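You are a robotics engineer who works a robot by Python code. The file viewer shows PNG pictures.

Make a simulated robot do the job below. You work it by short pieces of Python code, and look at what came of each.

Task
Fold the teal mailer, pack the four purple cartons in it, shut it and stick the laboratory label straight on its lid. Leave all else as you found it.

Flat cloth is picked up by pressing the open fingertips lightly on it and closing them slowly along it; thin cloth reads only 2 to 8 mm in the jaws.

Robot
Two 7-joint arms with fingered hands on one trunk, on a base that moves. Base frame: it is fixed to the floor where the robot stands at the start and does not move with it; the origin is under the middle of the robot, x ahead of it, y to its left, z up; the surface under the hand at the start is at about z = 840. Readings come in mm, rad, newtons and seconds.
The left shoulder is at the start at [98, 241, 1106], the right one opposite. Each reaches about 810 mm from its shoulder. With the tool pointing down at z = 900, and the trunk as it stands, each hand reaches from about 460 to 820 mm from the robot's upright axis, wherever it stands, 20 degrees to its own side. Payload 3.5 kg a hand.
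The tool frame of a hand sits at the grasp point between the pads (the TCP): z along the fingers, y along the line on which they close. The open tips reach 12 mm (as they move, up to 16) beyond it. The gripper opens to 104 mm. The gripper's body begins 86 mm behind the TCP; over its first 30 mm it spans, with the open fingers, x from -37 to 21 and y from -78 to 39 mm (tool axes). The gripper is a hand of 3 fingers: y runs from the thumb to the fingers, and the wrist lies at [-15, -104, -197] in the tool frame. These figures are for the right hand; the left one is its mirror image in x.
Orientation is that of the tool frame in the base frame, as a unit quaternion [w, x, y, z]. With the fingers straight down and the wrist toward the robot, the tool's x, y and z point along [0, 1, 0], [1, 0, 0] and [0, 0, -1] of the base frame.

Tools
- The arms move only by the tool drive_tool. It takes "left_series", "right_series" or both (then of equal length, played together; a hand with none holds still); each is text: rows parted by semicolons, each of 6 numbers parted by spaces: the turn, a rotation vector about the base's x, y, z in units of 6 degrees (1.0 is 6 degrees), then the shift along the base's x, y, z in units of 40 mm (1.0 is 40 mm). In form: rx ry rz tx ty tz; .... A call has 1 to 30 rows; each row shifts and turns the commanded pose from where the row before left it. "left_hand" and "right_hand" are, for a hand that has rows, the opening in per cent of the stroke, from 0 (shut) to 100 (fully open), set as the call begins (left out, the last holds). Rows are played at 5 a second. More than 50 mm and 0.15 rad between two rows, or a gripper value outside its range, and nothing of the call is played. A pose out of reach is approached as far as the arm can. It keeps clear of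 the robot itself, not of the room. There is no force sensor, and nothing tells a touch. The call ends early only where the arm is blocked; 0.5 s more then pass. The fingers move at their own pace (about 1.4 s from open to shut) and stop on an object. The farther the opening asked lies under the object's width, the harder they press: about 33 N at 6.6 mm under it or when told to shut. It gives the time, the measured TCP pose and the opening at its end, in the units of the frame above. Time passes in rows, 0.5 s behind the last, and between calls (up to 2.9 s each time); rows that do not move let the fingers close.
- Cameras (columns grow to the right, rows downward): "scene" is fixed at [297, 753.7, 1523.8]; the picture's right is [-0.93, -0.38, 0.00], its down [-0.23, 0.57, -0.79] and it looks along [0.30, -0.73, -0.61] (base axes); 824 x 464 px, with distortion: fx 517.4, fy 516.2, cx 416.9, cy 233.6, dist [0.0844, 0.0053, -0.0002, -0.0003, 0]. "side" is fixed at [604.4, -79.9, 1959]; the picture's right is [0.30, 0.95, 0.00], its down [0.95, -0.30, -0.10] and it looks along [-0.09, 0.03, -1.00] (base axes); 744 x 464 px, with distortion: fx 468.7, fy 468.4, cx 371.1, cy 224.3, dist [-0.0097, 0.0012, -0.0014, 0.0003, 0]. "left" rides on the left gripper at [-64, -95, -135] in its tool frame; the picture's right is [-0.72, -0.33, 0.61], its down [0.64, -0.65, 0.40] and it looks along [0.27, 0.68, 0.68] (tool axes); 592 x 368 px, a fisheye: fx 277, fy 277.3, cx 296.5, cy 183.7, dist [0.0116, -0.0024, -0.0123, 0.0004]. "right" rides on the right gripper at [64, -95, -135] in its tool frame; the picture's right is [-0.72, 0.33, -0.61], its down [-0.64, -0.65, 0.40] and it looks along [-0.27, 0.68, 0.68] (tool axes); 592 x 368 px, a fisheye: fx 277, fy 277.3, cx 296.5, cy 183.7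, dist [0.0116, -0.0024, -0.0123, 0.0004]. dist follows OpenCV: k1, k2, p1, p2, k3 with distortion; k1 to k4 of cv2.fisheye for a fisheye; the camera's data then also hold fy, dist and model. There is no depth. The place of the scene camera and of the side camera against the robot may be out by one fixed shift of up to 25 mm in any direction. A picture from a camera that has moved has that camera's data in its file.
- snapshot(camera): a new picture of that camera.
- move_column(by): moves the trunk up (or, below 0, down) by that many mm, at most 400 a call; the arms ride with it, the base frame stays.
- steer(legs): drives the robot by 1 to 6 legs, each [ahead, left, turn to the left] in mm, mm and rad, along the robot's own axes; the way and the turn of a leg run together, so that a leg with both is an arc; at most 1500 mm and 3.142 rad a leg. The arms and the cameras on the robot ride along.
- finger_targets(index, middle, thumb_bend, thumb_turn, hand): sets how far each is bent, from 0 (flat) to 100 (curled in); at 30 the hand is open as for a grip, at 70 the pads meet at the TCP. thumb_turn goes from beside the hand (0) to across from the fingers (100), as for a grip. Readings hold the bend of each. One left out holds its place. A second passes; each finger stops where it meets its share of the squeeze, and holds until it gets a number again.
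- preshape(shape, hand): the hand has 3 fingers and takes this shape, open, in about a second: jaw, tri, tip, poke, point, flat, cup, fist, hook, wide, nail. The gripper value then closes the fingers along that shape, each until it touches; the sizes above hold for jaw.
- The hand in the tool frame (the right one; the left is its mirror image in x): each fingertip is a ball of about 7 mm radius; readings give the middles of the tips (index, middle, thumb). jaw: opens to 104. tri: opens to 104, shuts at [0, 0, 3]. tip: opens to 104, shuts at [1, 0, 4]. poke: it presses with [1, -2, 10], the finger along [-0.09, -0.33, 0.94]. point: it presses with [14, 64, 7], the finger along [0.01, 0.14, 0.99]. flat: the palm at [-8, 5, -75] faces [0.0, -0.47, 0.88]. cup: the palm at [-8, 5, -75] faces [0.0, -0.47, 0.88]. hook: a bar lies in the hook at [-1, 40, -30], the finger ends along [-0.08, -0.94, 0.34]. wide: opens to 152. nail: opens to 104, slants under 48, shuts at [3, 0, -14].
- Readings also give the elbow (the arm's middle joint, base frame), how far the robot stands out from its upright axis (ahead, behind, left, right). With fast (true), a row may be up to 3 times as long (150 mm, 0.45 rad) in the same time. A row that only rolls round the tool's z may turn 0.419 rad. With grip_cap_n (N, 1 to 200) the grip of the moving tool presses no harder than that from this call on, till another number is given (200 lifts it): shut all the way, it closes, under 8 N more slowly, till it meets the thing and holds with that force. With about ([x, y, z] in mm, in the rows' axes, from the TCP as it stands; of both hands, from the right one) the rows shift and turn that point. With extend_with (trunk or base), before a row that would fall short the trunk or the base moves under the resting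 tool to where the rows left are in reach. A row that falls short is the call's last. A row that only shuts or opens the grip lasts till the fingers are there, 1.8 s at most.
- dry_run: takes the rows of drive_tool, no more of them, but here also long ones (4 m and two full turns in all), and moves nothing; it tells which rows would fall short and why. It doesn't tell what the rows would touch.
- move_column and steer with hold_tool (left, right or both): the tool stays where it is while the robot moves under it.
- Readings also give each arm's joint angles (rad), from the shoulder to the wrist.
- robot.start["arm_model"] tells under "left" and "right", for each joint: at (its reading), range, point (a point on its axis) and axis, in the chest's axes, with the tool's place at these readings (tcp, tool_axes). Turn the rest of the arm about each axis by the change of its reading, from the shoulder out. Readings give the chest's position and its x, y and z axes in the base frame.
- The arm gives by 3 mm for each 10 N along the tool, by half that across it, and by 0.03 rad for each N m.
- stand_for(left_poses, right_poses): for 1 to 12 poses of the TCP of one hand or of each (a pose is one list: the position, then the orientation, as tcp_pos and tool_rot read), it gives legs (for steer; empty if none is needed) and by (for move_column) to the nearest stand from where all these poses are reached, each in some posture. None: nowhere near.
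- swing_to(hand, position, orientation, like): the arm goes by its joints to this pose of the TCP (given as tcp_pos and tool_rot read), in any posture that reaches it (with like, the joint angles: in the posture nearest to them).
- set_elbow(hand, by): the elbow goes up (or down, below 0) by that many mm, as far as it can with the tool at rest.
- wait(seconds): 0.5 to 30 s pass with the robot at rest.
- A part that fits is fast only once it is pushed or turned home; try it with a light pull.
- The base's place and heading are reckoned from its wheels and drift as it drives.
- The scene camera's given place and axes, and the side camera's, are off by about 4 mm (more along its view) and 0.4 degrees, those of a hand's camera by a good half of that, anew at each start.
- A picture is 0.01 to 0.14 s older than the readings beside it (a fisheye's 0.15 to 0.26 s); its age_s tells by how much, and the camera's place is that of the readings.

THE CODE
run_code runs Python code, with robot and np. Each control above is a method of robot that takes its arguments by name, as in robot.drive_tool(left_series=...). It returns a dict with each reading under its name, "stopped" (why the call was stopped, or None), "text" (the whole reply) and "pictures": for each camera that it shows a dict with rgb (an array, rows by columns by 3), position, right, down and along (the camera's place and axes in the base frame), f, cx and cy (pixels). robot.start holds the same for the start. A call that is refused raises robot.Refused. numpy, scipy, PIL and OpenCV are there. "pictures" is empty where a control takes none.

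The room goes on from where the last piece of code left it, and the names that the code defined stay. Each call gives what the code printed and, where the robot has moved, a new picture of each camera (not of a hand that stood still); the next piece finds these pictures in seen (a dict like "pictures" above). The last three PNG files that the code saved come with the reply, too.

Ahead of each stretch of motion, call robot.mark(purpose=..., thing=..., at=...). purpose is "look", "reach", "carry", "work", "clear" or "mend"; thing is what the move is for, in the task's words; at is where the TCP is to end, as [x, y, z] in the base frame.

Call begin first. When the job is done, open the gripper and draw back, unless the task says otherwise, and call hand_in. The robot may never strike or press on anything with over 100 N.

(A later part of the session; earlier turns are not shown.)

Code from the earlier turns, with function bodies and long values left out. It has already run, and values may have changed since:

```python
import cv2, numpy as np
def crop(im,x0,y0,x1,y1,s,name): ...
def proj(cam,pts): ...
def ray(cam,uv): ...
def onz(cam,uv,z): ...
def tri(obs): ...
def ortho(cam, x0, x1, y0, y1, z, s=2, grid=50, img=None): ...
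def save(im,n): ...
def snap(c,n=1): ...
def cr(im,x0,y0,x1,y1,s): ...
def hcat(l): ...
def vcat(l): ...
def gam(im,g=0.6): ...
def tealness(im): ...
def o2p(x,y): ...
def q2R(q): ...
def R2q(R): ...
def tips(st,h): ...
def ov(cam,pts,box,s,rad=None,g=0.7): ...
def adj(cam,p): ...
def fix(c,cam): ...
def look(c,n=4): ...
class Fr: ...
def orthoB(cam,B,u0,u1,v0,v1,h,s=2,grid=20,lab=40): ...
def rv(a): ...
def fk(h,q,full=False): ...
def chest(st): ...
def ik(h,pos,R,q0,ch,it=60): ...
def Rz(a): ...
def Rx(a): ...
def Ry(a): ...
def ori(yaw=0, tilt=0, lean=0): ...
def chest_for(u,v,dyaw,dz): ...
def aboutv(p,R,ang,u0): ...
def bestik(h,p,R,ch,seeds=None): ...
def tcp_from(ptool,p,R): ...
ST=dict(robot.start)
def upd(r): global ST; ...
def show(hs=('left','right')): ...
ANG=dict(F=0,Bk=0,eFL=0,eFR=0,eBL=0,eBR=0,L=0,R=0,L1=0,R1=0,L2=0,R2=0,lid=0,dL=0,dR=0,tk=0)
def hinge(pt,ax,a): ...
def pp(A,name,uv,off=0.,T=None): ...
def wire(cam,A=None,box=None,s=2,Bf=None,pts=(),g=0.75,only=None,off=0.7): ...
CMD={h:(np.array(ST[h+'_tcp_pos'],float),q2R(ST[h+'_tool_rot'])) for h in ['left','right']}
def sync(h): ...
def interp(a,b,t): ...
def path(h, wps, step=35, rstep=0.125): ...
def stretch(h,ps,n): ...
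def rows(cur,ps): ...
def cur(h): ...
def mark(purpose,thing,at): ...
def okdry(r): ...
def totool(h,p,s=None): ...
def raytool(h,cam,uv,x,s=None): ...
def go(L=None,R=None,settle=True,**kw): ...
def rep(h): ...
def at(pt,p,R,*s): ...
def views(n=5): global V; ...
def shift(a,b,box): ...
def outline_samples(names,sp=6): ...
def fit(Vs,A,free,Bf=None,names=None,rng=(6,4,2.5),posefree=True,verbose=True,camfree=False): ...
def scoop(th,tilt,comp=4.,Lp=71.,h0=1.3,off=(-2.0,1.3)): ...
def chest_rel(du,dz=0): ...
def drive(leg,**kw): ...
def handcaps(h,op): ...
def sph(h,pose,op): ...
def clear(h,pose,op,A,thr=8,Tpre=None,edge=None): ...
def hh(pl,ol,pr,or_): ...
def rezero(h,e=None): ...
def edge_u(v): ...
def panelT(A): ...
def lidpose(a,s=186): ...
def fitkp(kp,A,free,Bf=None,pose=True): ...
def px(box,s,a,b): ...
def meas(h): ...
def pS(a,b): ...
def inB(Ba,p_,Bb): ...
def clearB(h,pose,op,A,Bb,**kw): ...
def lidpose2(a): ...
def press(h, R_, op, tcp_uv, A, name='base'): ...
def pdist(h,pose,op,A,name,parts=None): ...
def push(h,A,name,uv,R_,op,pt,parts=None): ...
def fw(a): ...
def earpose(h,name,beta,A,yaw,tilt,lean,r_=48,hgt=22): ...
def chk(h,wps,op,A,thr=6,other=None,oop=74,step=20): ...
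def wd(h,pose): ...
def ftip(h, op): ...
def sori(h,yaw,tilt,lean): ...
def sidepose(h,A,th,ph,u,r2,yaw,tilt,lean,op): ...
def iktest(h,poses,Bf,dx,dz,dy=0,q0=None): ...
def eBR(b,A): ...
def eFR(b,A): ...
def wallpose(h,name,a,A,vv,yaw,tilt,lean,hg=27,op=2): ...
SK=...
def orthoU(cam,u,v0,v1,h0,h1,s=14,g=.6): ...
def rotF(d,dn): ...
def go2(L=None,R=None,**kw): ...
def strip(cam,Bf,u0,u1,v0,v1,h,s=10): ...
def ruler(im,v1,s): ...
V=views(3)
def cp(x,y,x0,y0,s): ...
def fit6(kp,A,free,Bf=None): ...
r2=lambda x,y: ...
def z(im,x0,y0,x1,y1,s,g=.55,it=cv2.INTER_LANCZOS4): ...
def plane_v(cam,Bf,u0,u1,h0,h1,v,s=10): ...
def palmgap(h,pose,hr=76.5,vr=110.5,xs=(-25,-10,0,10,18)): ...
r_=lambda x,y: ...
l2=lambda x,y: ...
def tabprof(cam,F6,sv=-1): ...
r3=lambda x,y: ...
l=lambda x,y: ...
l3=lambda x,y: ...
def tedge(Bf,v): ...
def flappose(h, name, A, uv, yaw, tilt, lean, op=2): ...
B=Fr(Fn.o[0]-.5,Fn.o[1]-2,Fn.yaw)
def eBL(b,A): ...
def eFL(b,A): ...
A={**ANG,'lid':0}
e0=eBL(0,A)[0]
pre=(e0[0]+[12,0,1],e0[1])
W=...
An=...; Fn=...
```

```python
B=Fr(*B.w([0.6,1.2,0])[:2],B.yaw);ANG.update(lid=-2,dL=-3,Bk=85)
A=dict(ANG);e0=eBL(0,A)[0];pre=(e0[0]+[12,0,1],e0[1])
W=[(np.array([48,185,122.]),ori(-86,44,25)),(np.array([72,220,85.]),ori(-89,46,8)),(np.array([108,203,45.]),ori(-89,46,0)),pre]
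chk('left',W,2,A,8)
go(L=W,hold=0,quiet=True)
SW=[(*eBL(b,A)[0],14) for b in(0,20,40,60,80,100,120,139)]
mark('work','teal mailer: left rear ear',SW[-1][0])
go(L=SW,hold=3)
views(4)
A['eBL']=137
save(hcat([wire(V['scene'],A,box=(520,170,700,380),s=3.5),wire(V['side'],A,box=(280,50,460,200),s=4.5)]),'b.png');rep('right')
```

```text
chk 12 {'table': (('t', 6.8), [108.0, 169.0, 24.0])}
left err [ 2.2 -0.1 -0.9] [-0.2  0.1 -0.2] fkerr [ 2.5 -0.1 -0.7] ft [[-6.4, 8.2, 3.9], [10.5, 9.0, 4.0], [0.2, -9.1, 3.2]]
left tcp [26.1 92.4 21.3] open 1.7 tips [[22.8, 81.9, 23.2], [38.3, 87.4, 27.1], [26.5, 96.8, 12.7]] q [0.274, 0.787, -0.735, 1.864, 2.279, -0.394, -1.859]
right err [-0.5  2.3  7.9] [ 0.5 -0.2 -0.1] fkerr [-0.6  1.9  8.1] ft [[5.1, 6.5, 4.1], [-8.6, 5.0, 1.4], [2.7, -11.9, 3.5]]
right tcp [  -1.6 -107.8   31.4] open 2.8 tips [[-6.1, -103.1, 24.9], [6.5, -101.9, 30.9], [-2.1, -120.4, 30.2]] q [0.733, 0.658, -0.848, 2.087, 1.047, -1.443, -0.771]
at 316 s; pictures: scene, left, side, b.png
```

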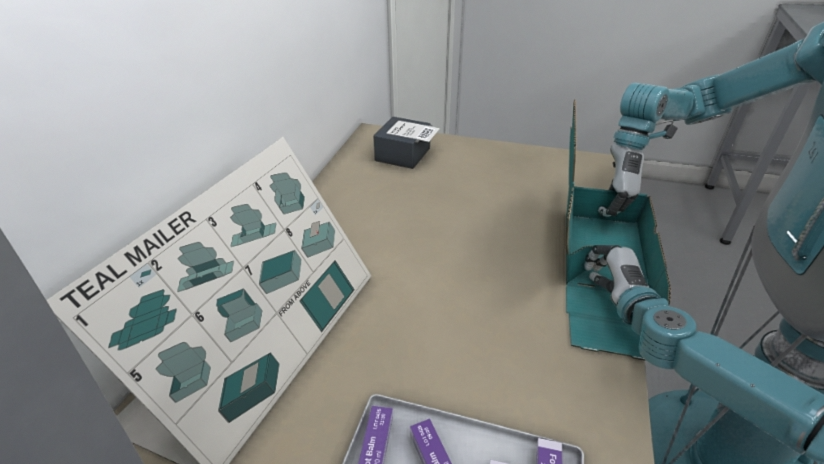

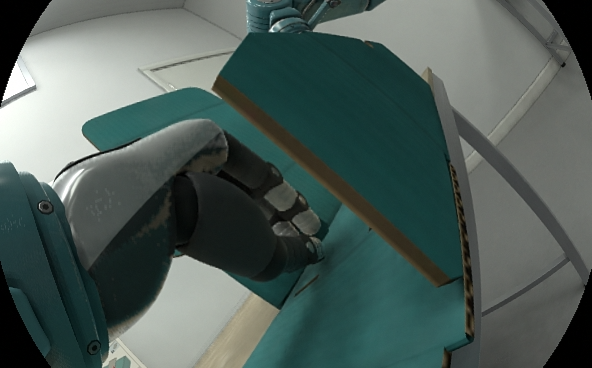

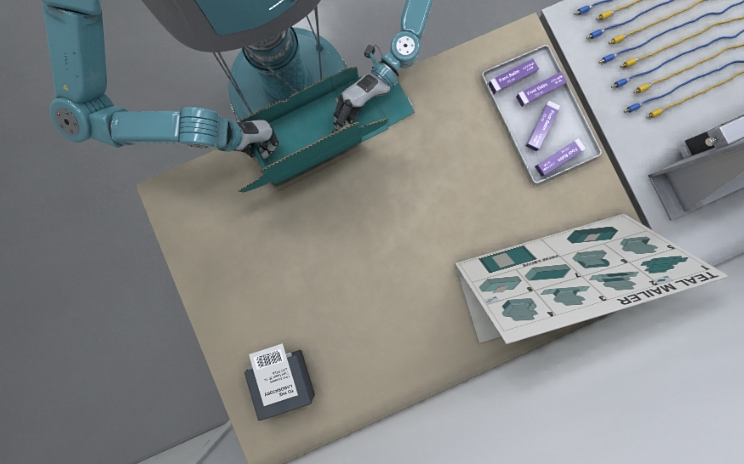

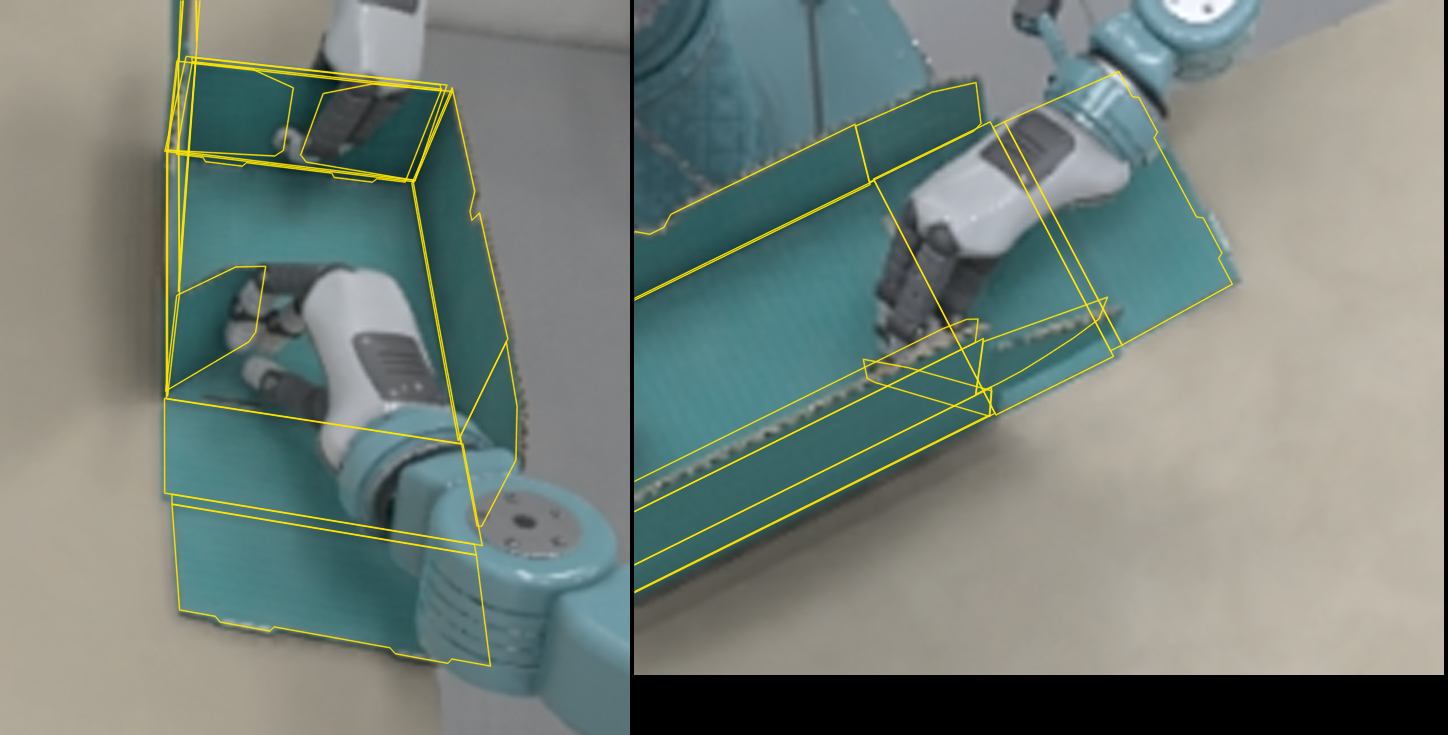

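```python
A=dict(ANG);back=[(*eBL(b,A)[0],22) for b in(115,90,70)]
A['eBL']=82;f0=eFL(0,A)[0];preF=(f0[0]+[-12,0,1],f0[1])
W=[(np.array([10,180,30.]),ori(-86,46,2)),(np.array([-45,208,32.]),ori(-82,46,6)),(np.array([-100,205,27.]),ori(-77,46,10)),preF]
c0=dict(CMD);CMD['left']=(B.w(back[-1][0]),B.R@back[-1][1]);chk('left',W,2,A,8);CMD.update(c0)
SW=[(*eFL(b,A)[0],14) for b in(0,20,40,60,80,100,120,139)]
print([wd('left',w) for w in W]);r=go(L=back+W+SW,dry=True)
assert 'every row is in reach' in r['text']
upd(robot.wait(seconds=7))
mark('reach','teal mailer: left front ear',preF[0])
go(L=back+W,hold=0,quiet=True)
mark('work','teal mailer: left front ear',SW[-1][0])
go(L=SW,hold=3)
views(4)
A['eFL']=137
Fn,An=fit({k:V[k] for k in('scene','side')},A,['lid','F'],rng=(4,3,2))
save(hcat([wire(V['scene'],A,box=(520,170,700,380),s=3.5),wire(V['side'],A,box=(280,50,460,200),s=4.5)]),'b.png');rep('right')
```

```text
chk 11 {'L': (('t', 7.2, 'in'), [20.0, 166.0, 26.0]), 'eFL': (('m', 3.7, 'in'), [-82.0, 206.0, 29.0])}
[446, 401, 357, 340]
dry 28 rows: every row is in reach
left fingertips at the last pose, as now bent (base frame): [[211.0, -69.0, 868.0], [228.0, -69.0, 865.0], [214.0, -56.0, 855.0]]
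left err [3.1 0.5 0. ] [ 0.2 -0.  -0.3] fkerr [1.4 0.3 0.8] ft [[-6.2, 9.1, 3.5], [10.3, 8.1, 4.3], [0.2, -9.1, 3.2]]
left tcp [-28.6  94.1  23.1] open 2.4 tips [[-34.8, 86.0, 28.5], [-19.3, 83.9, 23.4], [-29.9, 98.4, 14.6]] q [0.476, 0.665, -0.733, 1.553, 2.238, -1.133, -1.433]
shift [2.3 2.6] dyaw 0.31 {'lid': -3.2, 'F': 86.9} {'scene': (275, [-0.4, -0.1, 0.1]), 'side': (162, [0.4, 0.1, -0.0])} rms 1.15
right err [-1.4  2.1  7.6] [ 0.5 -0.1 -0.3] fkerr [-1.7  1.   7.4] ft [[4.8, 7.1, 3.6], [-12.4, 4.9, 2.7], [1.9, -11.8, 2.8]]
right tcp [  -2.5 -107.9   31.1] open 2.0 tips [[-6.9, -102.5, 25.0], [9.6, -101.8, 30.3], [-2.5, -120.2, 30.7]] q [0.73, 0.66, -0.85, 2.087, 1.045, -1.442, -0.771]
at 330 s; pictures: scene, left, side, b.png
```

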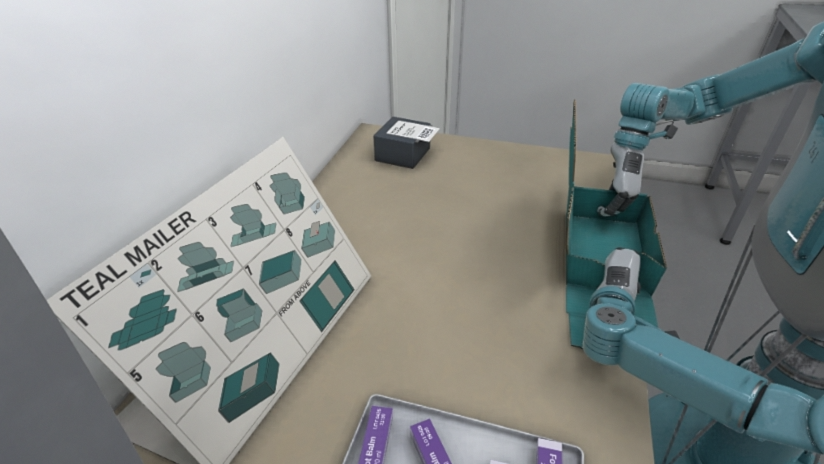

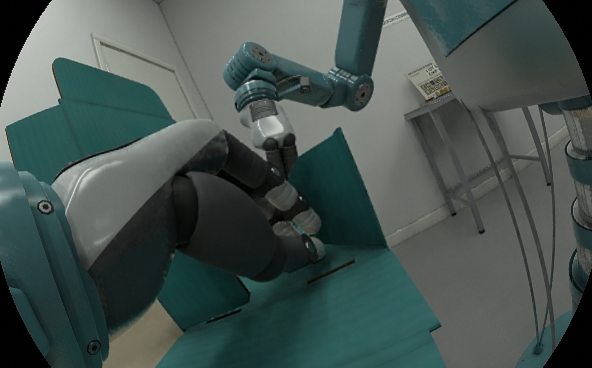

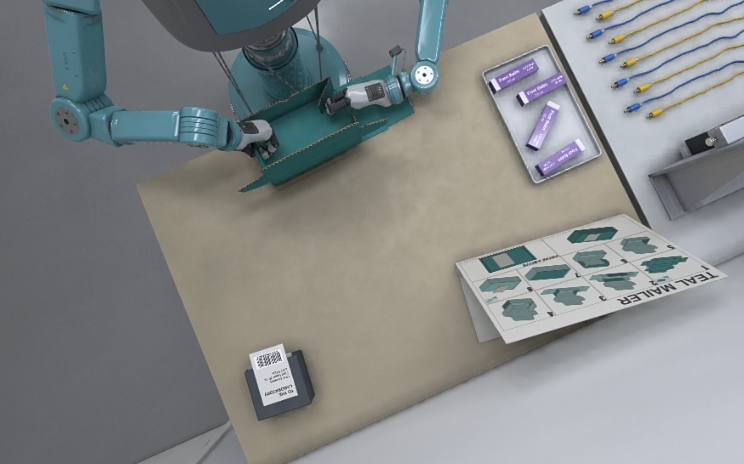

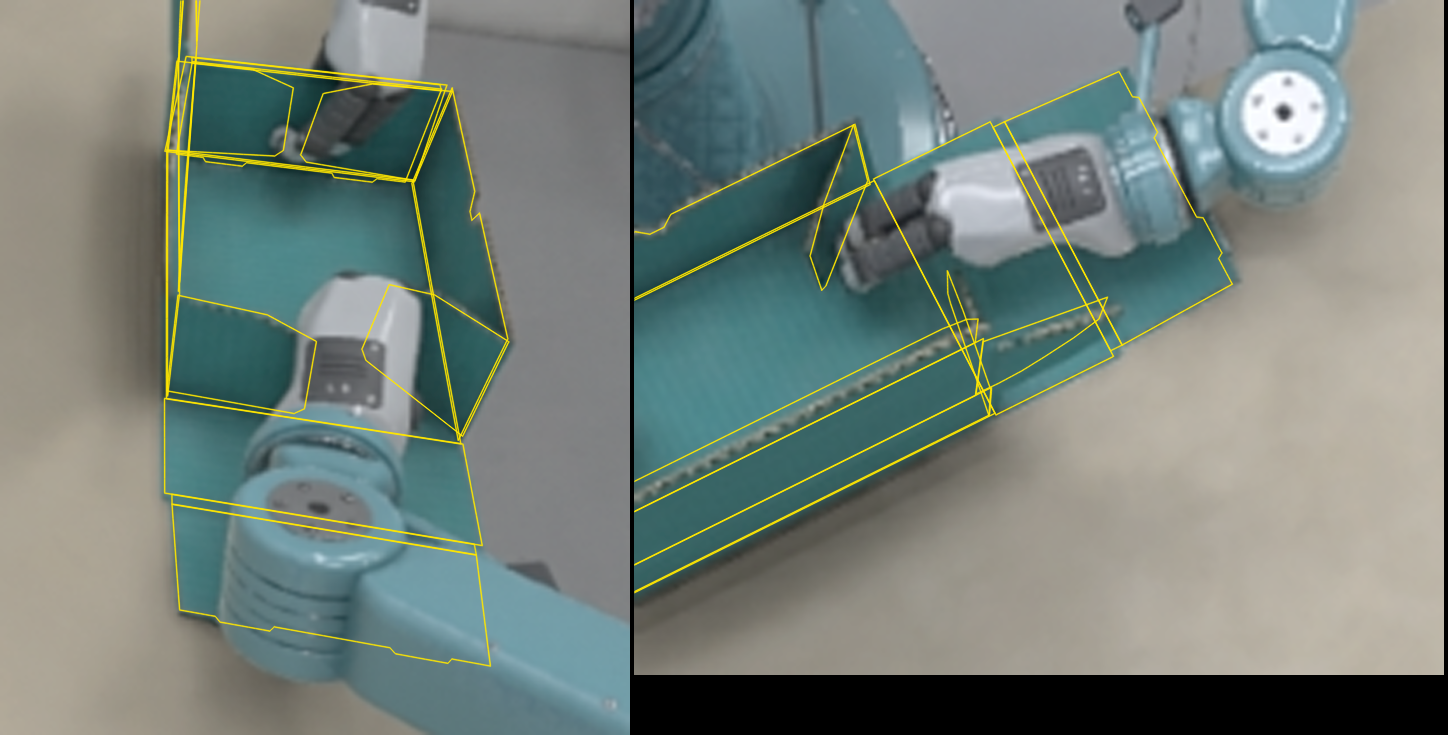

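```python
Fn,An=fit({k:V[k] for k in('scene','side')},{**A,'eFL':133,'lid':-3},['lid','F','eFL','eBL'],rng=(4,3,2))
B=Fr(Fn.o[0]-.5,Fn.o[1]-2,Fn.yaw);ANG.update(eBL=82,eFL=82,lid=-3,F=86.5);print([tedge(Fn,v) for v in(-117,0,117,230)]);EDGE=tedge(Fn,230)
SKL=[(0,0,-62,35,80,0,-68),(10,2,-61,35,80,4,-68),(25,8,-52,32,80,14,-62)]+SK[3:]
PS_=[]
for k in SKL:
    pose,c,A_=sidepose('left',ANG,*k,50);A_['eBL']=A_['eFL']=82 if k[0]<70 else 90
    PS_.append(pose);print(k[:2],pose[0].round(),c,{n:v for n,v in clear('left',pose,52,A_,7).items() if n!='L2'},wd('left',pose))
Af={**ANG,'L':90,'L1':70,'L2':110,'eBL':90,'eFL':90}
for pose,op in[((np.array([18,113,21.]),sori('left',90,3,-50)),11),((np.array([12,112,36.]),sori('left',90,2,-30)),13)]:
    print(clear('left',pose,op,Af,7),wd('left',pose),palmgap('left',pose,73.5),[(pose[0]+pose[1]@np.array(t)).round(1).tolist() for t in([-6,12.8,3.5],[11,12.8,4],[0,-13.5,3])])
print(palmgap('right',(np.array([6.,-115.5,15.8]),ori(85,0.6,-42.5)),73.5))
```

```text
shift [2.3 2.5] dyaw 0.31 {'lid': -3.2, 'F': 86.9, 'eFL': 133.0, 'eBL': 82.0} {'scene': (271, [-0.4, -0.1, 0.1]), 'side': (163, [0.4, 0.1, -0.0])} rms 1.13
[np.float64(-66.7), np.float64(-60.5), np.float64(-54.2), np.float64(-48.2)]
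(0, 0) [-72. 262. -23.] ('m', -76, 17) {'table': ('m', 3.3)} 314
(10, 2) [-69. 266.  -5.] ('m', -76, 22) {'table': ('m', 3.3)} 306
(25, 8) [-55. 266.  19.] ('m', -74, 33) {'table': ('t', 5.4)} 301
(45, 14) [-38. 247.  59.] ('m', -74, 63) {} 312
(65, 20) [-24. 193.  91.] ('m', -38, 53) {} 329
(80, 26) [-17. 157.  98.] ('i', -31, 29) {} 337
(91, 36) [-12. 129.  99.] ('i', -25, 32) {} 333
(92, 55) [-10. 115.  98.] ('i', -20, 37) {} 317
(92, 75) [ -8. 104.  91.] ('i', -16, 41) {} 311
(92, 95) [-7. 96. 79.] ('i', -13, 45) {'L': ('t', 3.4, 'out'), 'L1': ('t', 4.3, 'out')} 314
(91, 118) [-7. 96. 62.] ('i', -12, 48) {'eFL': ('t', 4.8, 'out'), 'L': ('t', 2.6, 'out'), 'L1': ('t', 5.7, 'out')} 320
{'base': ('i', 5.3, 'in'), 'F': ('palm', 2.2, 'in'), 'eBL': ('t', 1.6, 'out'), 'eFL': ('palm', -7.9, 'out'), 'L': ('palm', -9.9, 'in'), 'L1': ('palm', -12.2, 'out'), 'L2': ('palm', -10.5, 'in')} 298 [(-25, -6, 5, 20.2), (-10, -29, 6, 4.3), (0, -45, 6, -6.8), (10, -60, 7, -17.2), (18, -70, 7, -24.1)] [[16.3, 100.0, 14.6], [27.6, 100.0, 27.3], [20.8, 126.3, 18.6]]
{'eBL': ('t', 1.6, 'out'), 'L': ('t', -1.4, 'out'), 'L2': ('i', 4.1, 'out')} 300 [(-25, 19, 2, 41.7), (-10, 2, 2, 34.1), (0, -10, 3, 28.7), (10, -21, 3, 23.8), (18, -30, 3, 19.8)] [[8.3, 99.1, 30.4], [23.3, 99.1, 38.4], [13.7, 125.4, 33.0]]
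[(-25, -13, 3, 17.6), (-10, -33, 2, 6.5), (0, -47, 1, -1.3), (10, -60, 0, -8.5), (18, -70, 0, -14.1)]
at 330 s; pictures: none, as the robot has not moved
```

```python
A=dict(ANG);back=[(*eFL(b,A)[0],22) for b in(115,90,70)]
s0=(PS_[0][0]+[-2,0,-3],PS_[0][1])
W=[(np.array([-68,185,36.]),ori(-82,40,18)),(np.array([-100,230,28.]),ori(-81,22,42)),(np.array([-116,256,-5.]),ori(-80,6,62)),(s0[0]+[-24,0,-1],s0[1]),(*s0,14)]
c0=dict(CMD);CMD['left']=(B.w(back[-1][0]),B.R@back[-1][1]);chk('left',W,lambda t:min(52,2+t*110),A,8);CMD.update(c0)
print([wd('left',w) for w in W]);r=go(L=back+W+PS_[1:],dry=True)
```

```text
chk 16 {'L2': (('m', 3.4, 'out'), [-74.0, 262.0, -26.0]), 'table': (('m', 5.3), [-74.0, 262.0, -26.0])}
[346, 273, 285, 315, 317]
dry 42 rows: every row is in reach
left fingertips at the last pose, as now bent (base frame): [[238.0, -64.0, 898.0], [254.0, -60.0, 902.0], [241.0, -45.0, 899.0]]
at 330 s; pictures: scene, side
```

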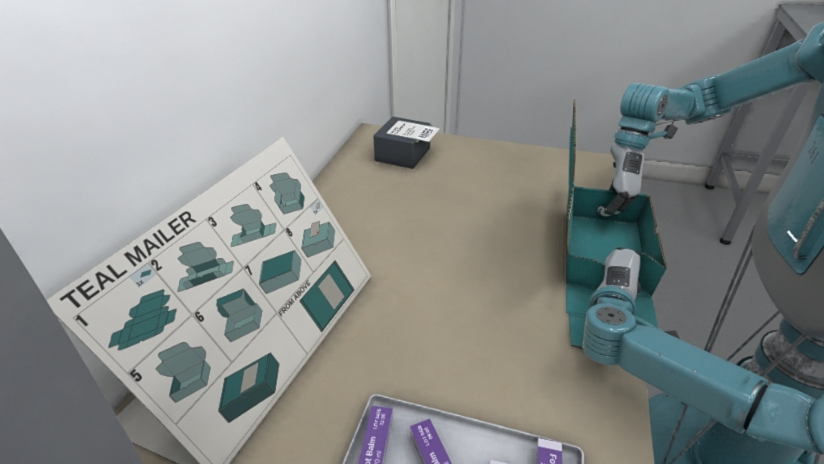

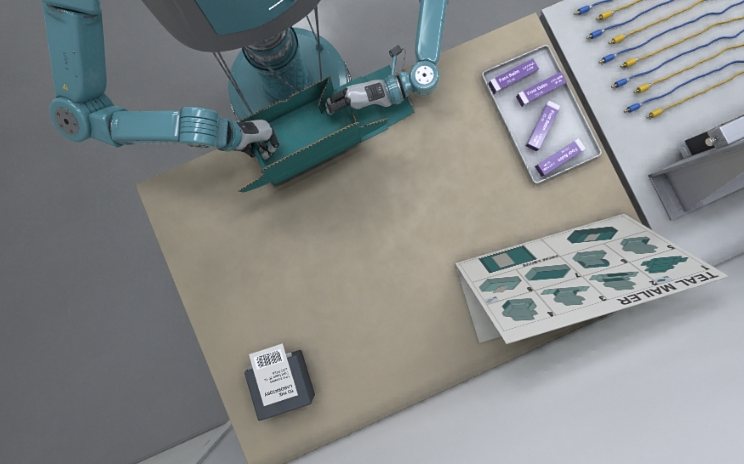

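```python
upd(robot.wait(seconds=6))
mark('reach','teal mailer: left side panel',s0[0])
go(L=back+W[:1],hold=0,quiet=True)
go(L=W[1:],lh=50,hold=1)
views(4)
Fn,An=fit({k:V[k] for k in('scene','side')},ANG,['lid','F','eFL','eBL'],rng=(4,3,2))
save(hcat([wire(V['scene'],An,box=(520,170,720,400),s=3),wire(V['side'],An,box=(280,20,480,200),s=4)]),'b.png')
save(hcat([wire(V['left'],An,s=1.6,pts=tips(ST,'left')),wire(V['right'],An,box=(280,0,480,160),s=4)]),'a.png')
```

```text
left err [ 2.3 -3.3 -2. ] [ 0.2  0.3 -0.1] fkerr [ 1.9 -3.1 -1.5] ft [[-6.8, 34.0, 4.6], [11.5, 33.2, 3.3], [0.1, -34.6, 3.3]]
left tcp [-71.5 258.2 -28.1] open 50.4 tips [[-64.0, 225.1, -36.3], [-58.5, 226.7, -18.8], [-74.4, 292.8, -29.1]] q [-0.761, 0.295, 0.047, 2.192, 1.628, -0.307, -2.82]
shift [1.1 1.9] dyaw 0.21 {'lid': -3.1, 'F': 86.5, 'eFL': 82.0, 'eBL': 82.0} {'scene': (243, [-0.1, -0.2, 0.4]), 'side': (174, [0.1, 0.2, -0.0])} rms 0.95
at 341 s; pictures: scene, left, side, b.png, a.png
```

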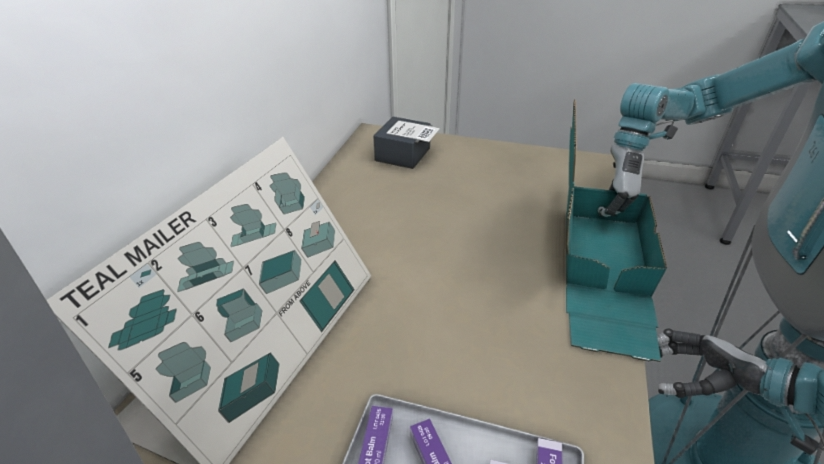

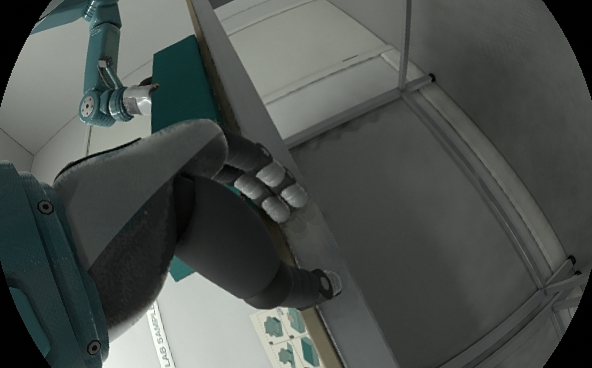

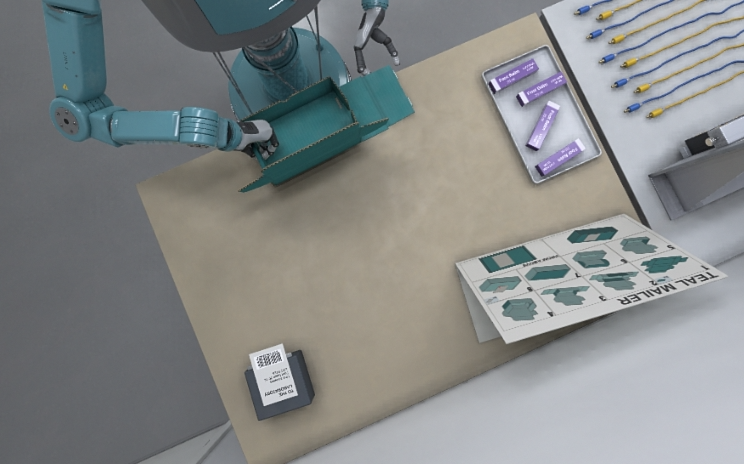

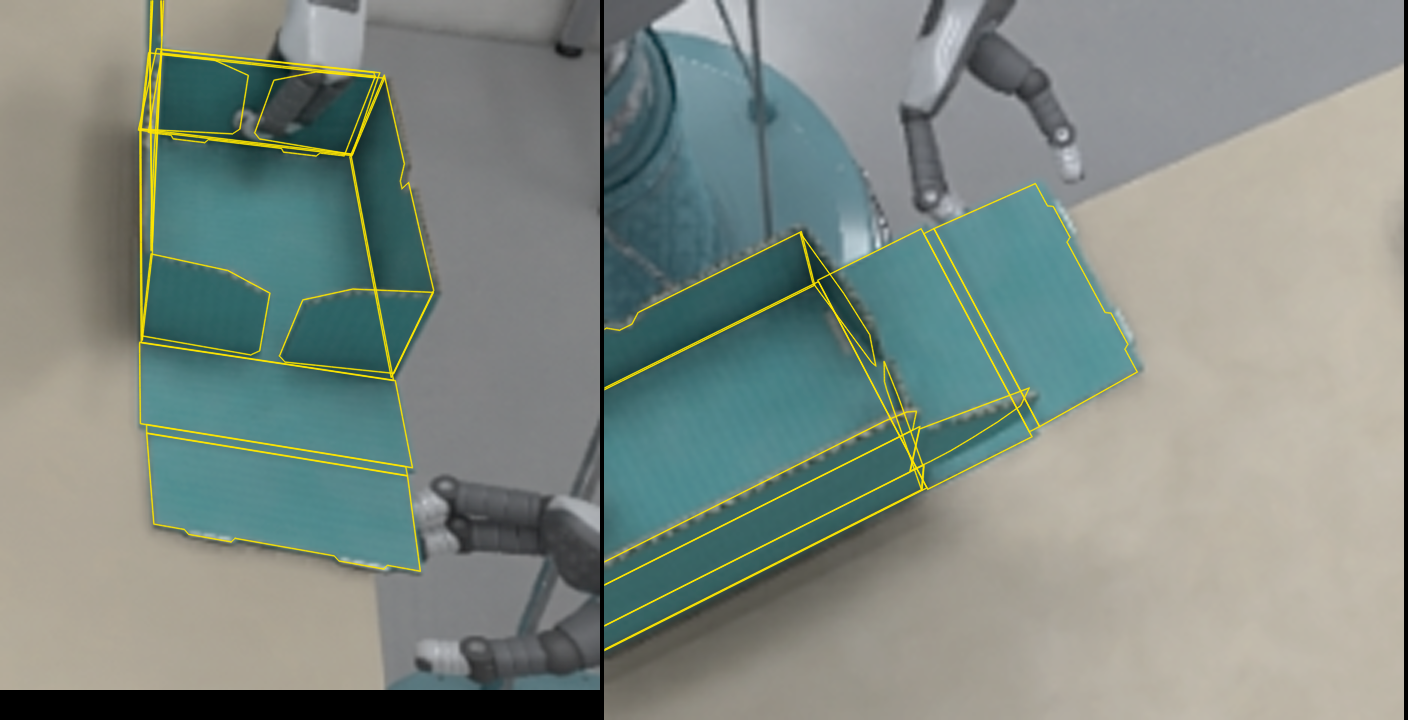

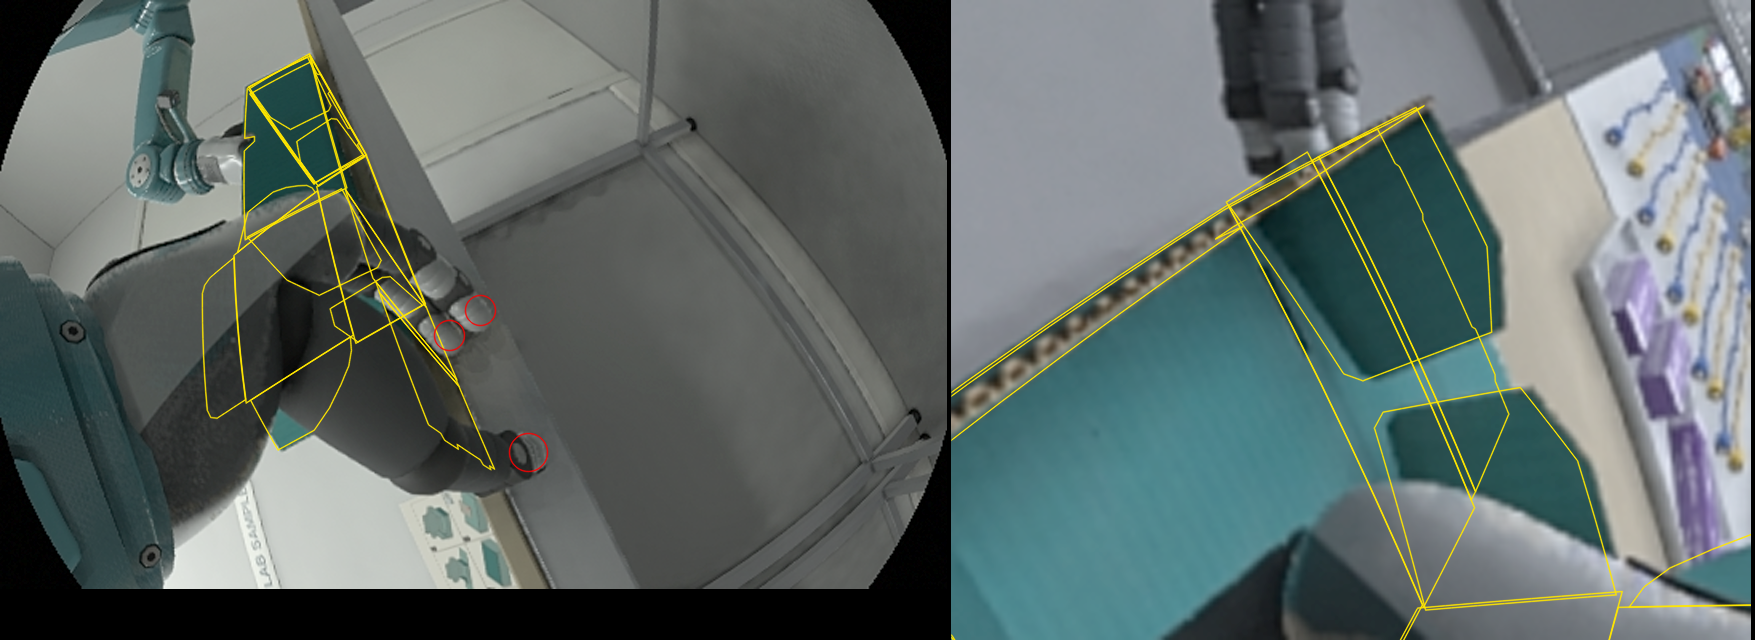

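```python
W=[(PS_[1][0]+[-2,0,0],PS_[1][1],12),(PS_[2][0]+[-1,0,0],PS_[2][1],16)]+[(*p_,18) for p_ in PS_[3:9]]
mark('work','teal mailer: left side wall',W[-1][0])
go(L=W,hold=1)
views(4)
A={**ANG,'L':90,'L1':38,'L2':38,'eBL':90,'eFL':90}
Fn,An=fit({k:V[k] for k in('scene','side')},A,['lid','F'],rng=(4,3,2));rep('right')
save(hcat([wire(V['scene'],A,box=(520,170,720,400),s=3),wire(V['side'],A,box=(280,20,480,200),s=4)]),'b.png')
save(hcat([wire(V['left'],A,s=1.6,pts=tips(ST,'left')),wire(V['right'],A,box=(280,0,480,160),s=4)]),'a.png')
```

```text
left err [3.4 0.8 0.7] [-0.1 -0.1 -0.2] fkerr [4.3 1.  0.7] ft [[-5.5, 34.5, 3.6], [11.5, 33.2, 3.3], [0.1, -34.6, 3.3]]
left tcp [ -4.6 104.6  91.3] open 53.0 tips [[-12.6, 71.0, 97.6], [3.6, 72.2, 102.8], [0.2, 135.9, 77.1]] q [0.515, 0.845, -0.653, 2.208, 1.379, -0.902, -0.864]
shift [6.6 3.4] dyaw -1.65 {'lid': -3.4, 'F': 85.1} {'scene': (260, [0.3, -0.1, 0.4]), 'side': (232, [-0.3, 0.1, 0.0])} rms 1.0
right err [-0.8  2.   6.5] [ 0.4 -0.2 -0.3] fkerr [-0.4  2.7  7. ] ft [[4.8, 7.3, 4.5], [-10.8, 5.1, 2.7], [1.9, -11.8, 2.8]]
right tcp [  -4.  -108.6   30. ] open 2.1 tips [[-8.1, -103.1, 23.0], [6.6, -102.6, 28.8], [-4.0, -120.9, 29.6]] q [0.731, 0.658, -0.85, 2.087, 1.044, -1.442, -0.77]
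at 346 s; pictures: scene, left, side, b.png, a.png
```

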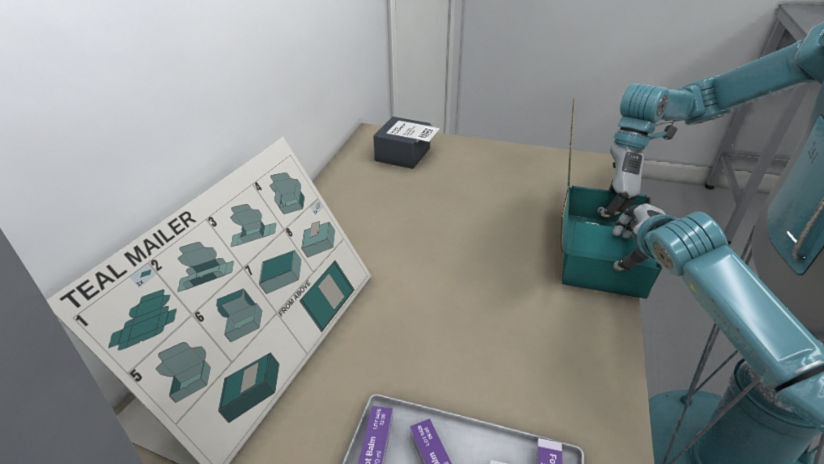

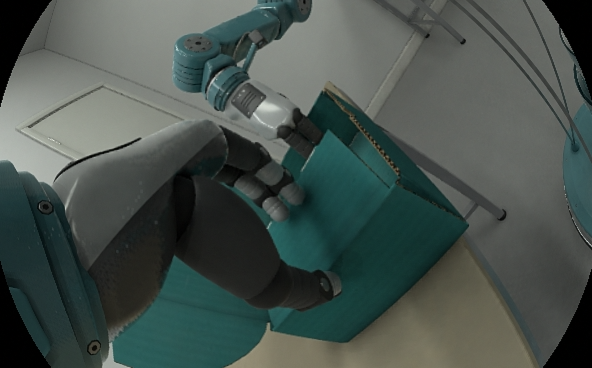

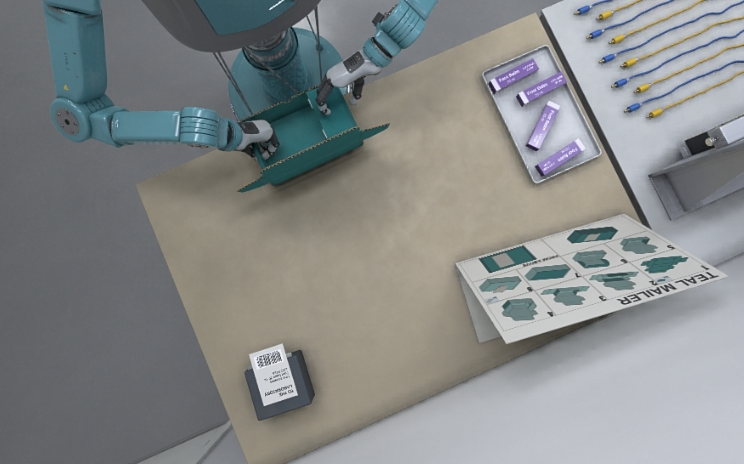

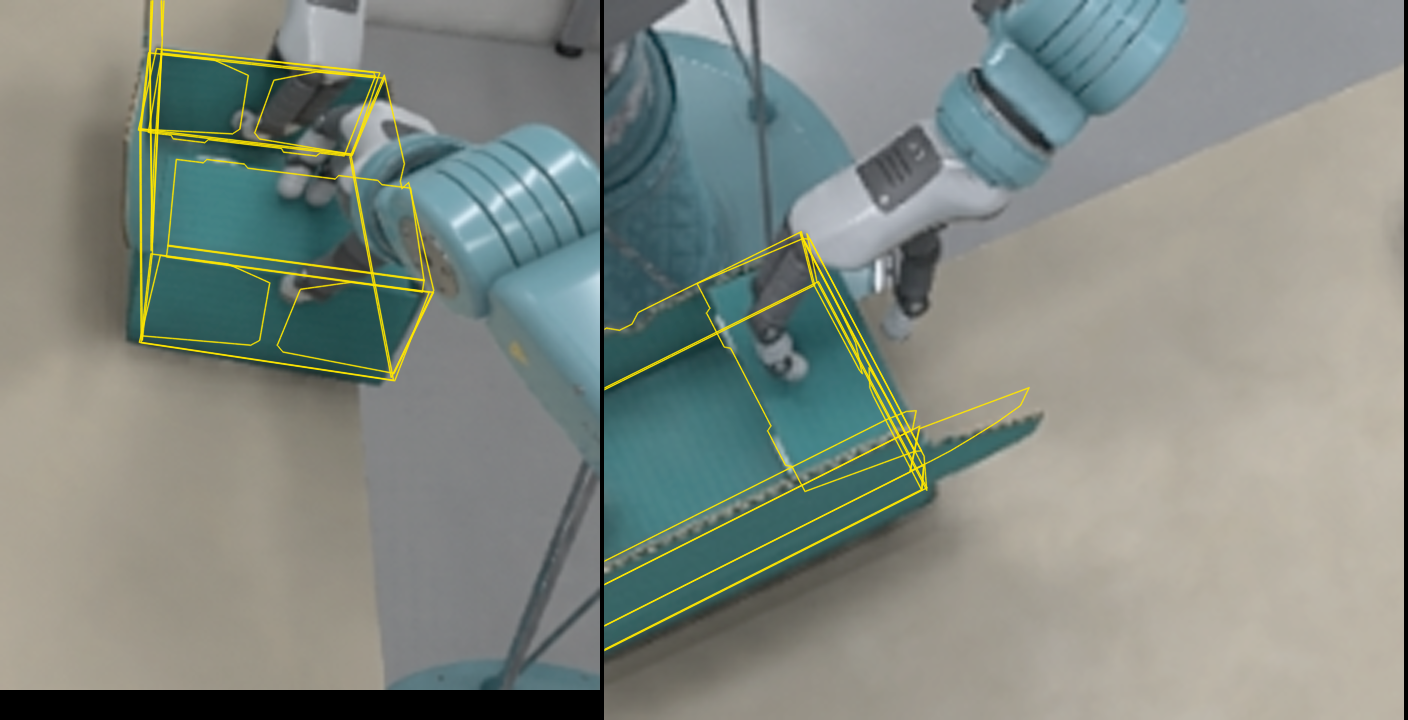

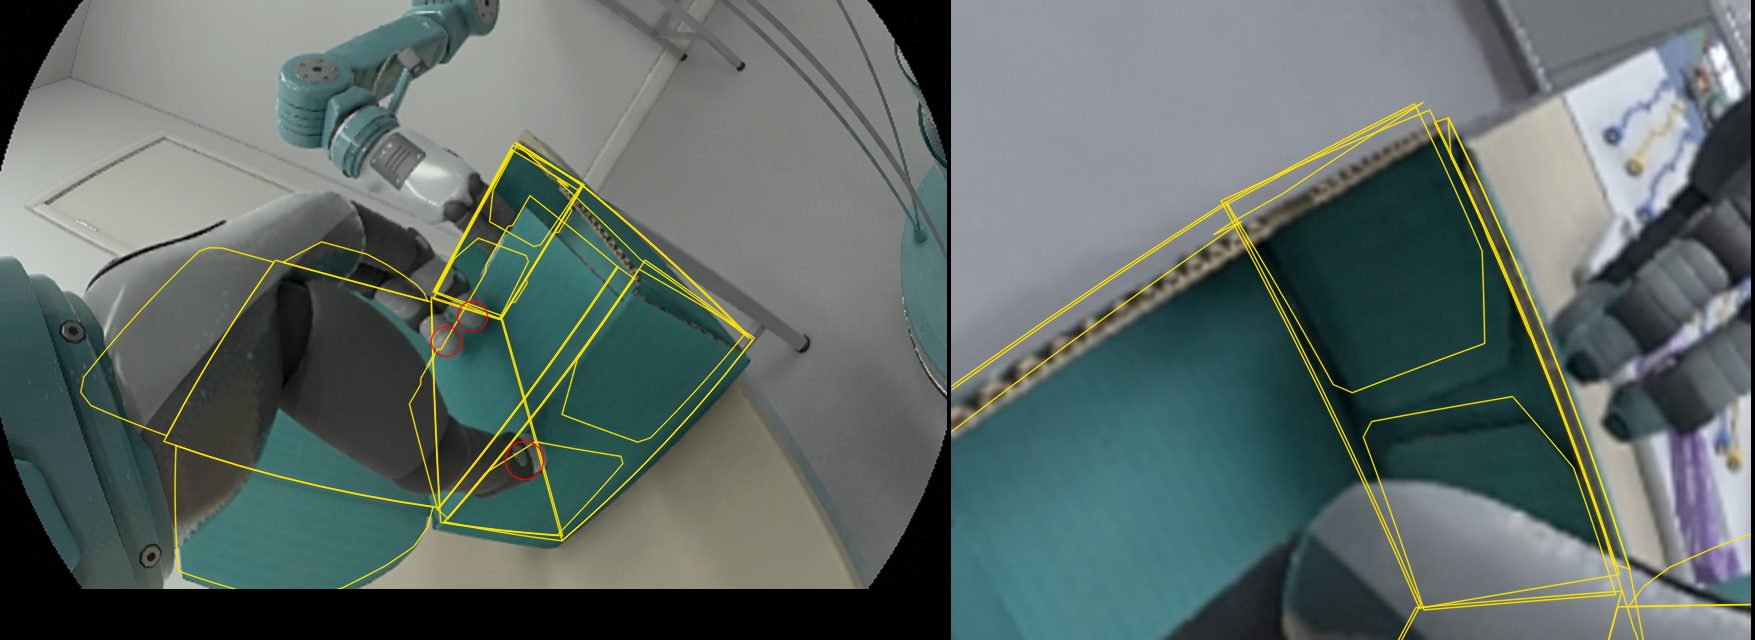

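```python
Fn,An=fit({k:V[k] for k in('scene','side')},{**A,'lid':-3},['lid','F','L','L2'],Bf=Fn,rng=(4,3,2))
B=Fr(Fn.o[0]-.5,Fn.o[1]-2,Fn.yaw);ANG.update(eBL=90,eFL=90,L=90,F=86);show()
save(hcat([wire(V['left'],An,box=(230,60,500,360),s=3,pts=tips(ST,'left')),wire(V['right'],An,box=(280,0,480,160),s=4)]),'a.png')
S9=[sidepose('left',ANG,92,95,-2,45,90,12,-16,50),sidepose('left',ANG,91,118,1,48,90,5,-16,50)]
for pose,c,A_ in S9: print(pose[0].round(1),c,{n:v for n,v in clear('left',pose,52,A_,7).items() if n!='L2'})
STG=[((np.array([3,100.5,50.]),sori('left',90,3,-22)),35,135),((np.array([8,107.5,40.]),sori('left',90,2,-30)),21,160),((np.array([13,113,33.]),sori('left',90,2,-38)),11,177)]
for pose,op,ph in STG:
    A_={**ANG,'L1':ph*.42,'L2':ph*.58};print(op,clear('left',pose,op*1.04,A_,6),wd('left',pose),pdist('left',pose,op*1.04,A_,'L2',['i','m']),palmgap('left',pose,76.5)[1:4])
```

```text
shift [6.5 3.1] dyaw -1.67 {'lid': -3.4, 'F': 85.3, 'L': 89.1, 'L2': 38.0} {'scene': (258, [0.3, -0.1, 0.2]), 'side': (229, [-0.3, 0.1, 0.0])} rms 0.98
left tcp [-13.3 103.1  91.3] open 53.0 tips [[-20.3, 69.2, 97.6], [-4.1, 71.0, 102.8], [-9.4, 134.5, 77.1]] q [0.515, 0.845, -0.653, 2.208, 1.379, -0.902, -0.864]
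right tcp [  -6.5 -110.    30. ] open 2.1 tips [[-10.8, -104.6, 23.0], [4.0, -103.7, 28.8], [-6.1, -122.2, 29.6]] q [0.731, 0.658, -0.85, 2.087, 1.044, -1.442, -0.77]
[-3.5 96.  79.1] ('i', -10, 45) {'L': ('t', 3.3, 'out'), 'L1': ('t', 4.2, 'out')}
[-1.6 95.5 62.6] ('i', -7, 49) {'eFL': ('t', 6.6, 'out'), 'L': ('t', 2.4, 'out'), 'L1': ('t', 5.4, 'out')}
35 {'eBL': ('t', 2.3, 'out'), 'L': ('t', -1.3, 'out'), 'L1': ('t', 3.8, 'out'), 'L2': ('i', -4.7, 'out')} 314 (np.float64(4.66703705010912), 'i', array([ -1.75371445, 243.50667015])) [(-10, 3, -8, 50.4), (0, -8, -8, 46.7), (10, -18, -8, 43.3)]
21 {'eBL': ('t', 1.5, 'out'), 'L': ('t', -1.5, 'out'), 'L2': ('i', -2.2, 'out')} 304 (np.float64(2.2296091151932247), 'i', array([  4.23484711, 241.68976042])) [(-10, -2, -1, 36.9), (0, -13, -1, 31.9), (10, -25, -1, 26.6)]
11 {'eBL': ('t', 1.8, 'out'), 'L': ('t', -1.2, 'out'), 'L2': ('i', -0.3, 'out')} 299 (np.float64(0.332047345588518), 'i', array([ 10.14568668, 243.98615247])) [(-10, -8, 4, 25.0), (0, -21, 4, 17.8), (10, -34, 4, 10.6)]
at 346 s; pictures: a.png
```

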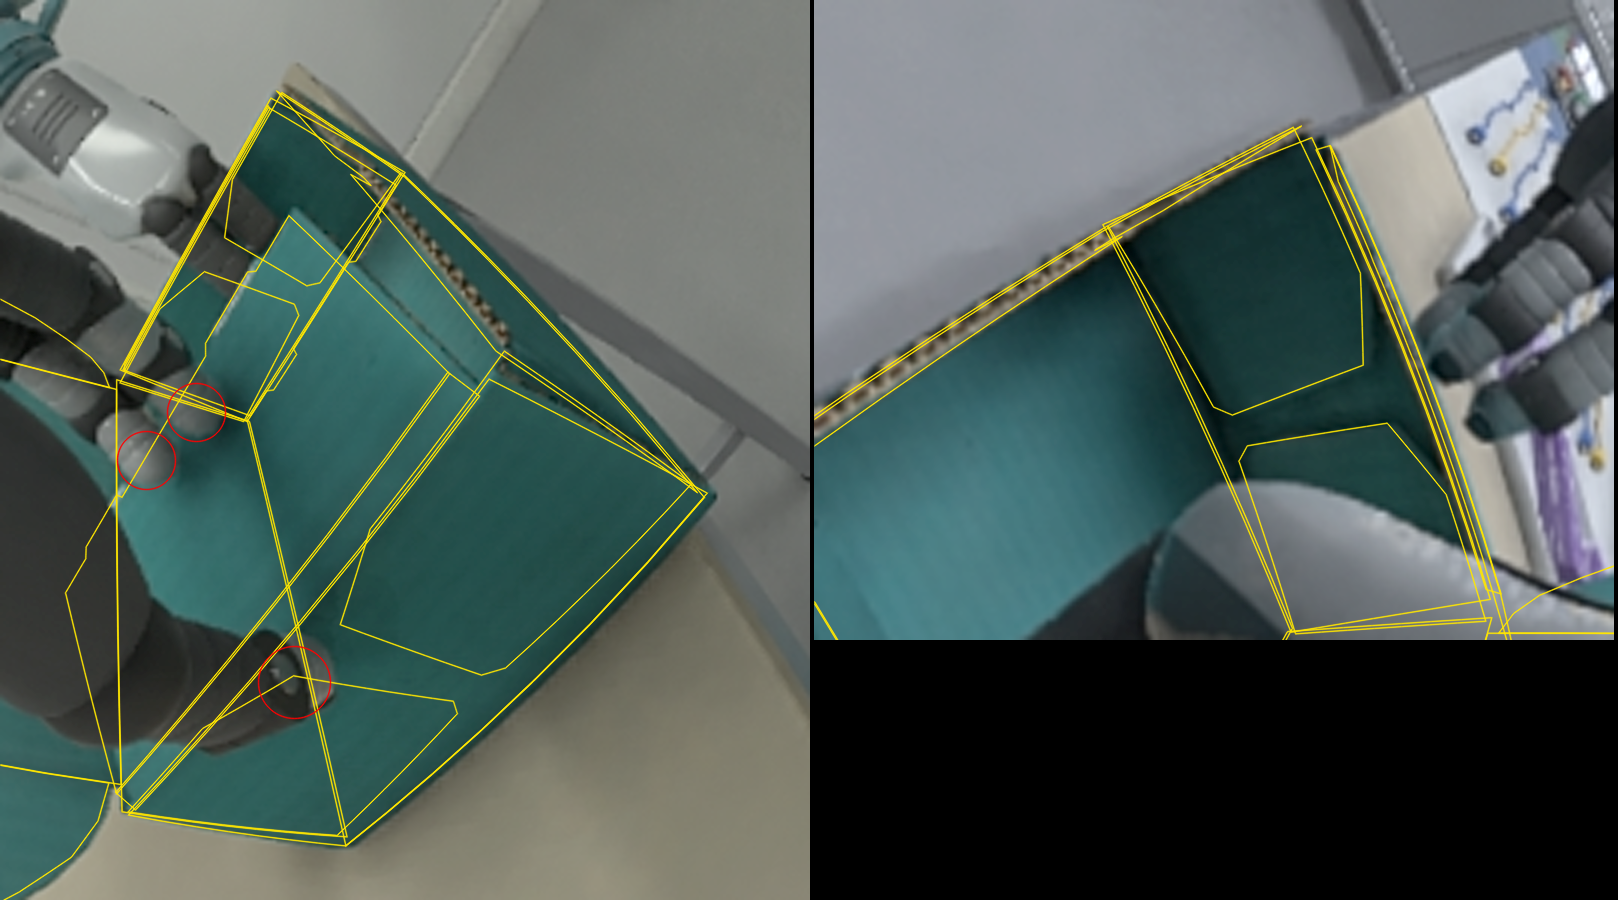

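```python
p,R_=cur('right');du=np.array([-3,0,0])
mark('work','teal mailer: left inner wall',STG[-1][0][0])
go(L=[(s[0][0]+du,s[0][1],9) for s in S9],R=[(p+[0,0,-3],R_)],pad='hold',hold=0,quiet=True)
rep('left')
for pose,op,ph in STG:
    r=go(L=[(pose[0]+du,pose[1],6)],lh=op,hold=0 if op>11 else 2,quiet=True);rep('left')
    e=np.array(ST['left_tcp_pos'])-CMD['left'][0]
    if np.abs(e).max()>7.5 or r['stopped']: print('halt');break
views(8)
A={**ANG,'L1':70,'L2':107}
Fn,An=fit({k:V[k] for k in('scene','side')},A,['lid','F'],rng=(4,3,2));rep('right')
save(hcat([wire(V['left'],A,box=(200,60,500,360),s=2.8,pts=tips(ST,'left')),z(V['right']['rgb'],330,20,450,140,7,.5)]),'a.png')
```

```text
left err [1.9 0.6 0.5] [0.1 0.2 0. ] fkerr [1.7 1.3 0.2] ft [[-5.8, 32.0, 4.9], [11.5, 33.2, 3.3], [0.1, -34.6, 3.3]]
left tcp [-2.7 96.2 63.1] open 51.4 tips [[-7.7, 63.9, 59.5], [8.4, 62.8, 65.8], [-0.9, 130.3, 57.1]] q [0.67, 0.716, -0.805, 2.171, 1.096, -1.145, -0.611]
left err [1.6 0.8 0.5] [-0.1  0.3 -0.1] fkerr [1.7 2.6 0.2] ft [[-7.1, 26.2, 3.9], [10.5, 23.3, 2.8], [0.6, -25.3, 3.0]]
left tcp [  1.6 101.3  50.5] open 36.6 tips [[-4.1, 74.9, 45.6], [11.9, 77.9, 53.0], [3.8, 126.4, 46.7]] q [0.621, 0.737, -0.827, 2.206, 0.956, -1.094, -0.623]
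left err [1.3 1.9 1.4] [ 0.1  0.3 -0.2] fkerr [1.1 2.5 1.5] ft [[-5.7, 15.9, 3.7], [11.4, 16.0, 1.3], [0.1, -15.7, 0.8]]
left tcp [  6.3 109.4  41.4] open 25.3 tips [[2.8, 93.4, 35.8], [16.5, 93.4, 46.4], [7.1, 125.1, 40.3]] q [0.543, 0.768, -0.84, 2.253, 0.777, -1.009, -0.642]
left err [-3.7 -1.5  7.9] [-0.6  0.  -0.5] fkerr [-1.5 -1.7  6.8] ft [[-5.3, 15.0, 4.2], [11.4, 12.9, 2.7], [0.5, -14.4, 2.0]]
left tcp [  6.3 111.5  40.9] open 17.9 tips [[4.3, 96.3, 34.9], [16.6, 98.4, 46.3], [8.4, 125.7, 39.1]] q [0.452, 0.796, -0.838, 2.29, 0.609, -0.894, -0.663]
halt
shift [2.8 2.5] dyaw -0.31 {'lid': -2.3, 'F': 84.0} {'scene': (264, [1.0, -0.1, 0.4]), 'side': (206, [-1.0, 0.1, 0.0])} rms 1.03
right err [-0.7  3.2  8.4] [ 0.7 -0.3 -0.2] fkerr [0.  2.7 9.7] ft [[6.0, 7.1, 3.9], [-11.1, 4.2, 2.0], [1.8, -12.1, 3.4]]
right tcp [  -6.3 -108.8   28.9] open 2.1 tips [[-11.9, -103.7, 22.2], [4.3, -103.2, 28.6], [-5.6, -121.4, 28.0]] q [0.73, 0.656, -0.85, 2.084, 1.04, -1.436, -0.771]
at 351 s; pictures: scene, left, side, a.png
```

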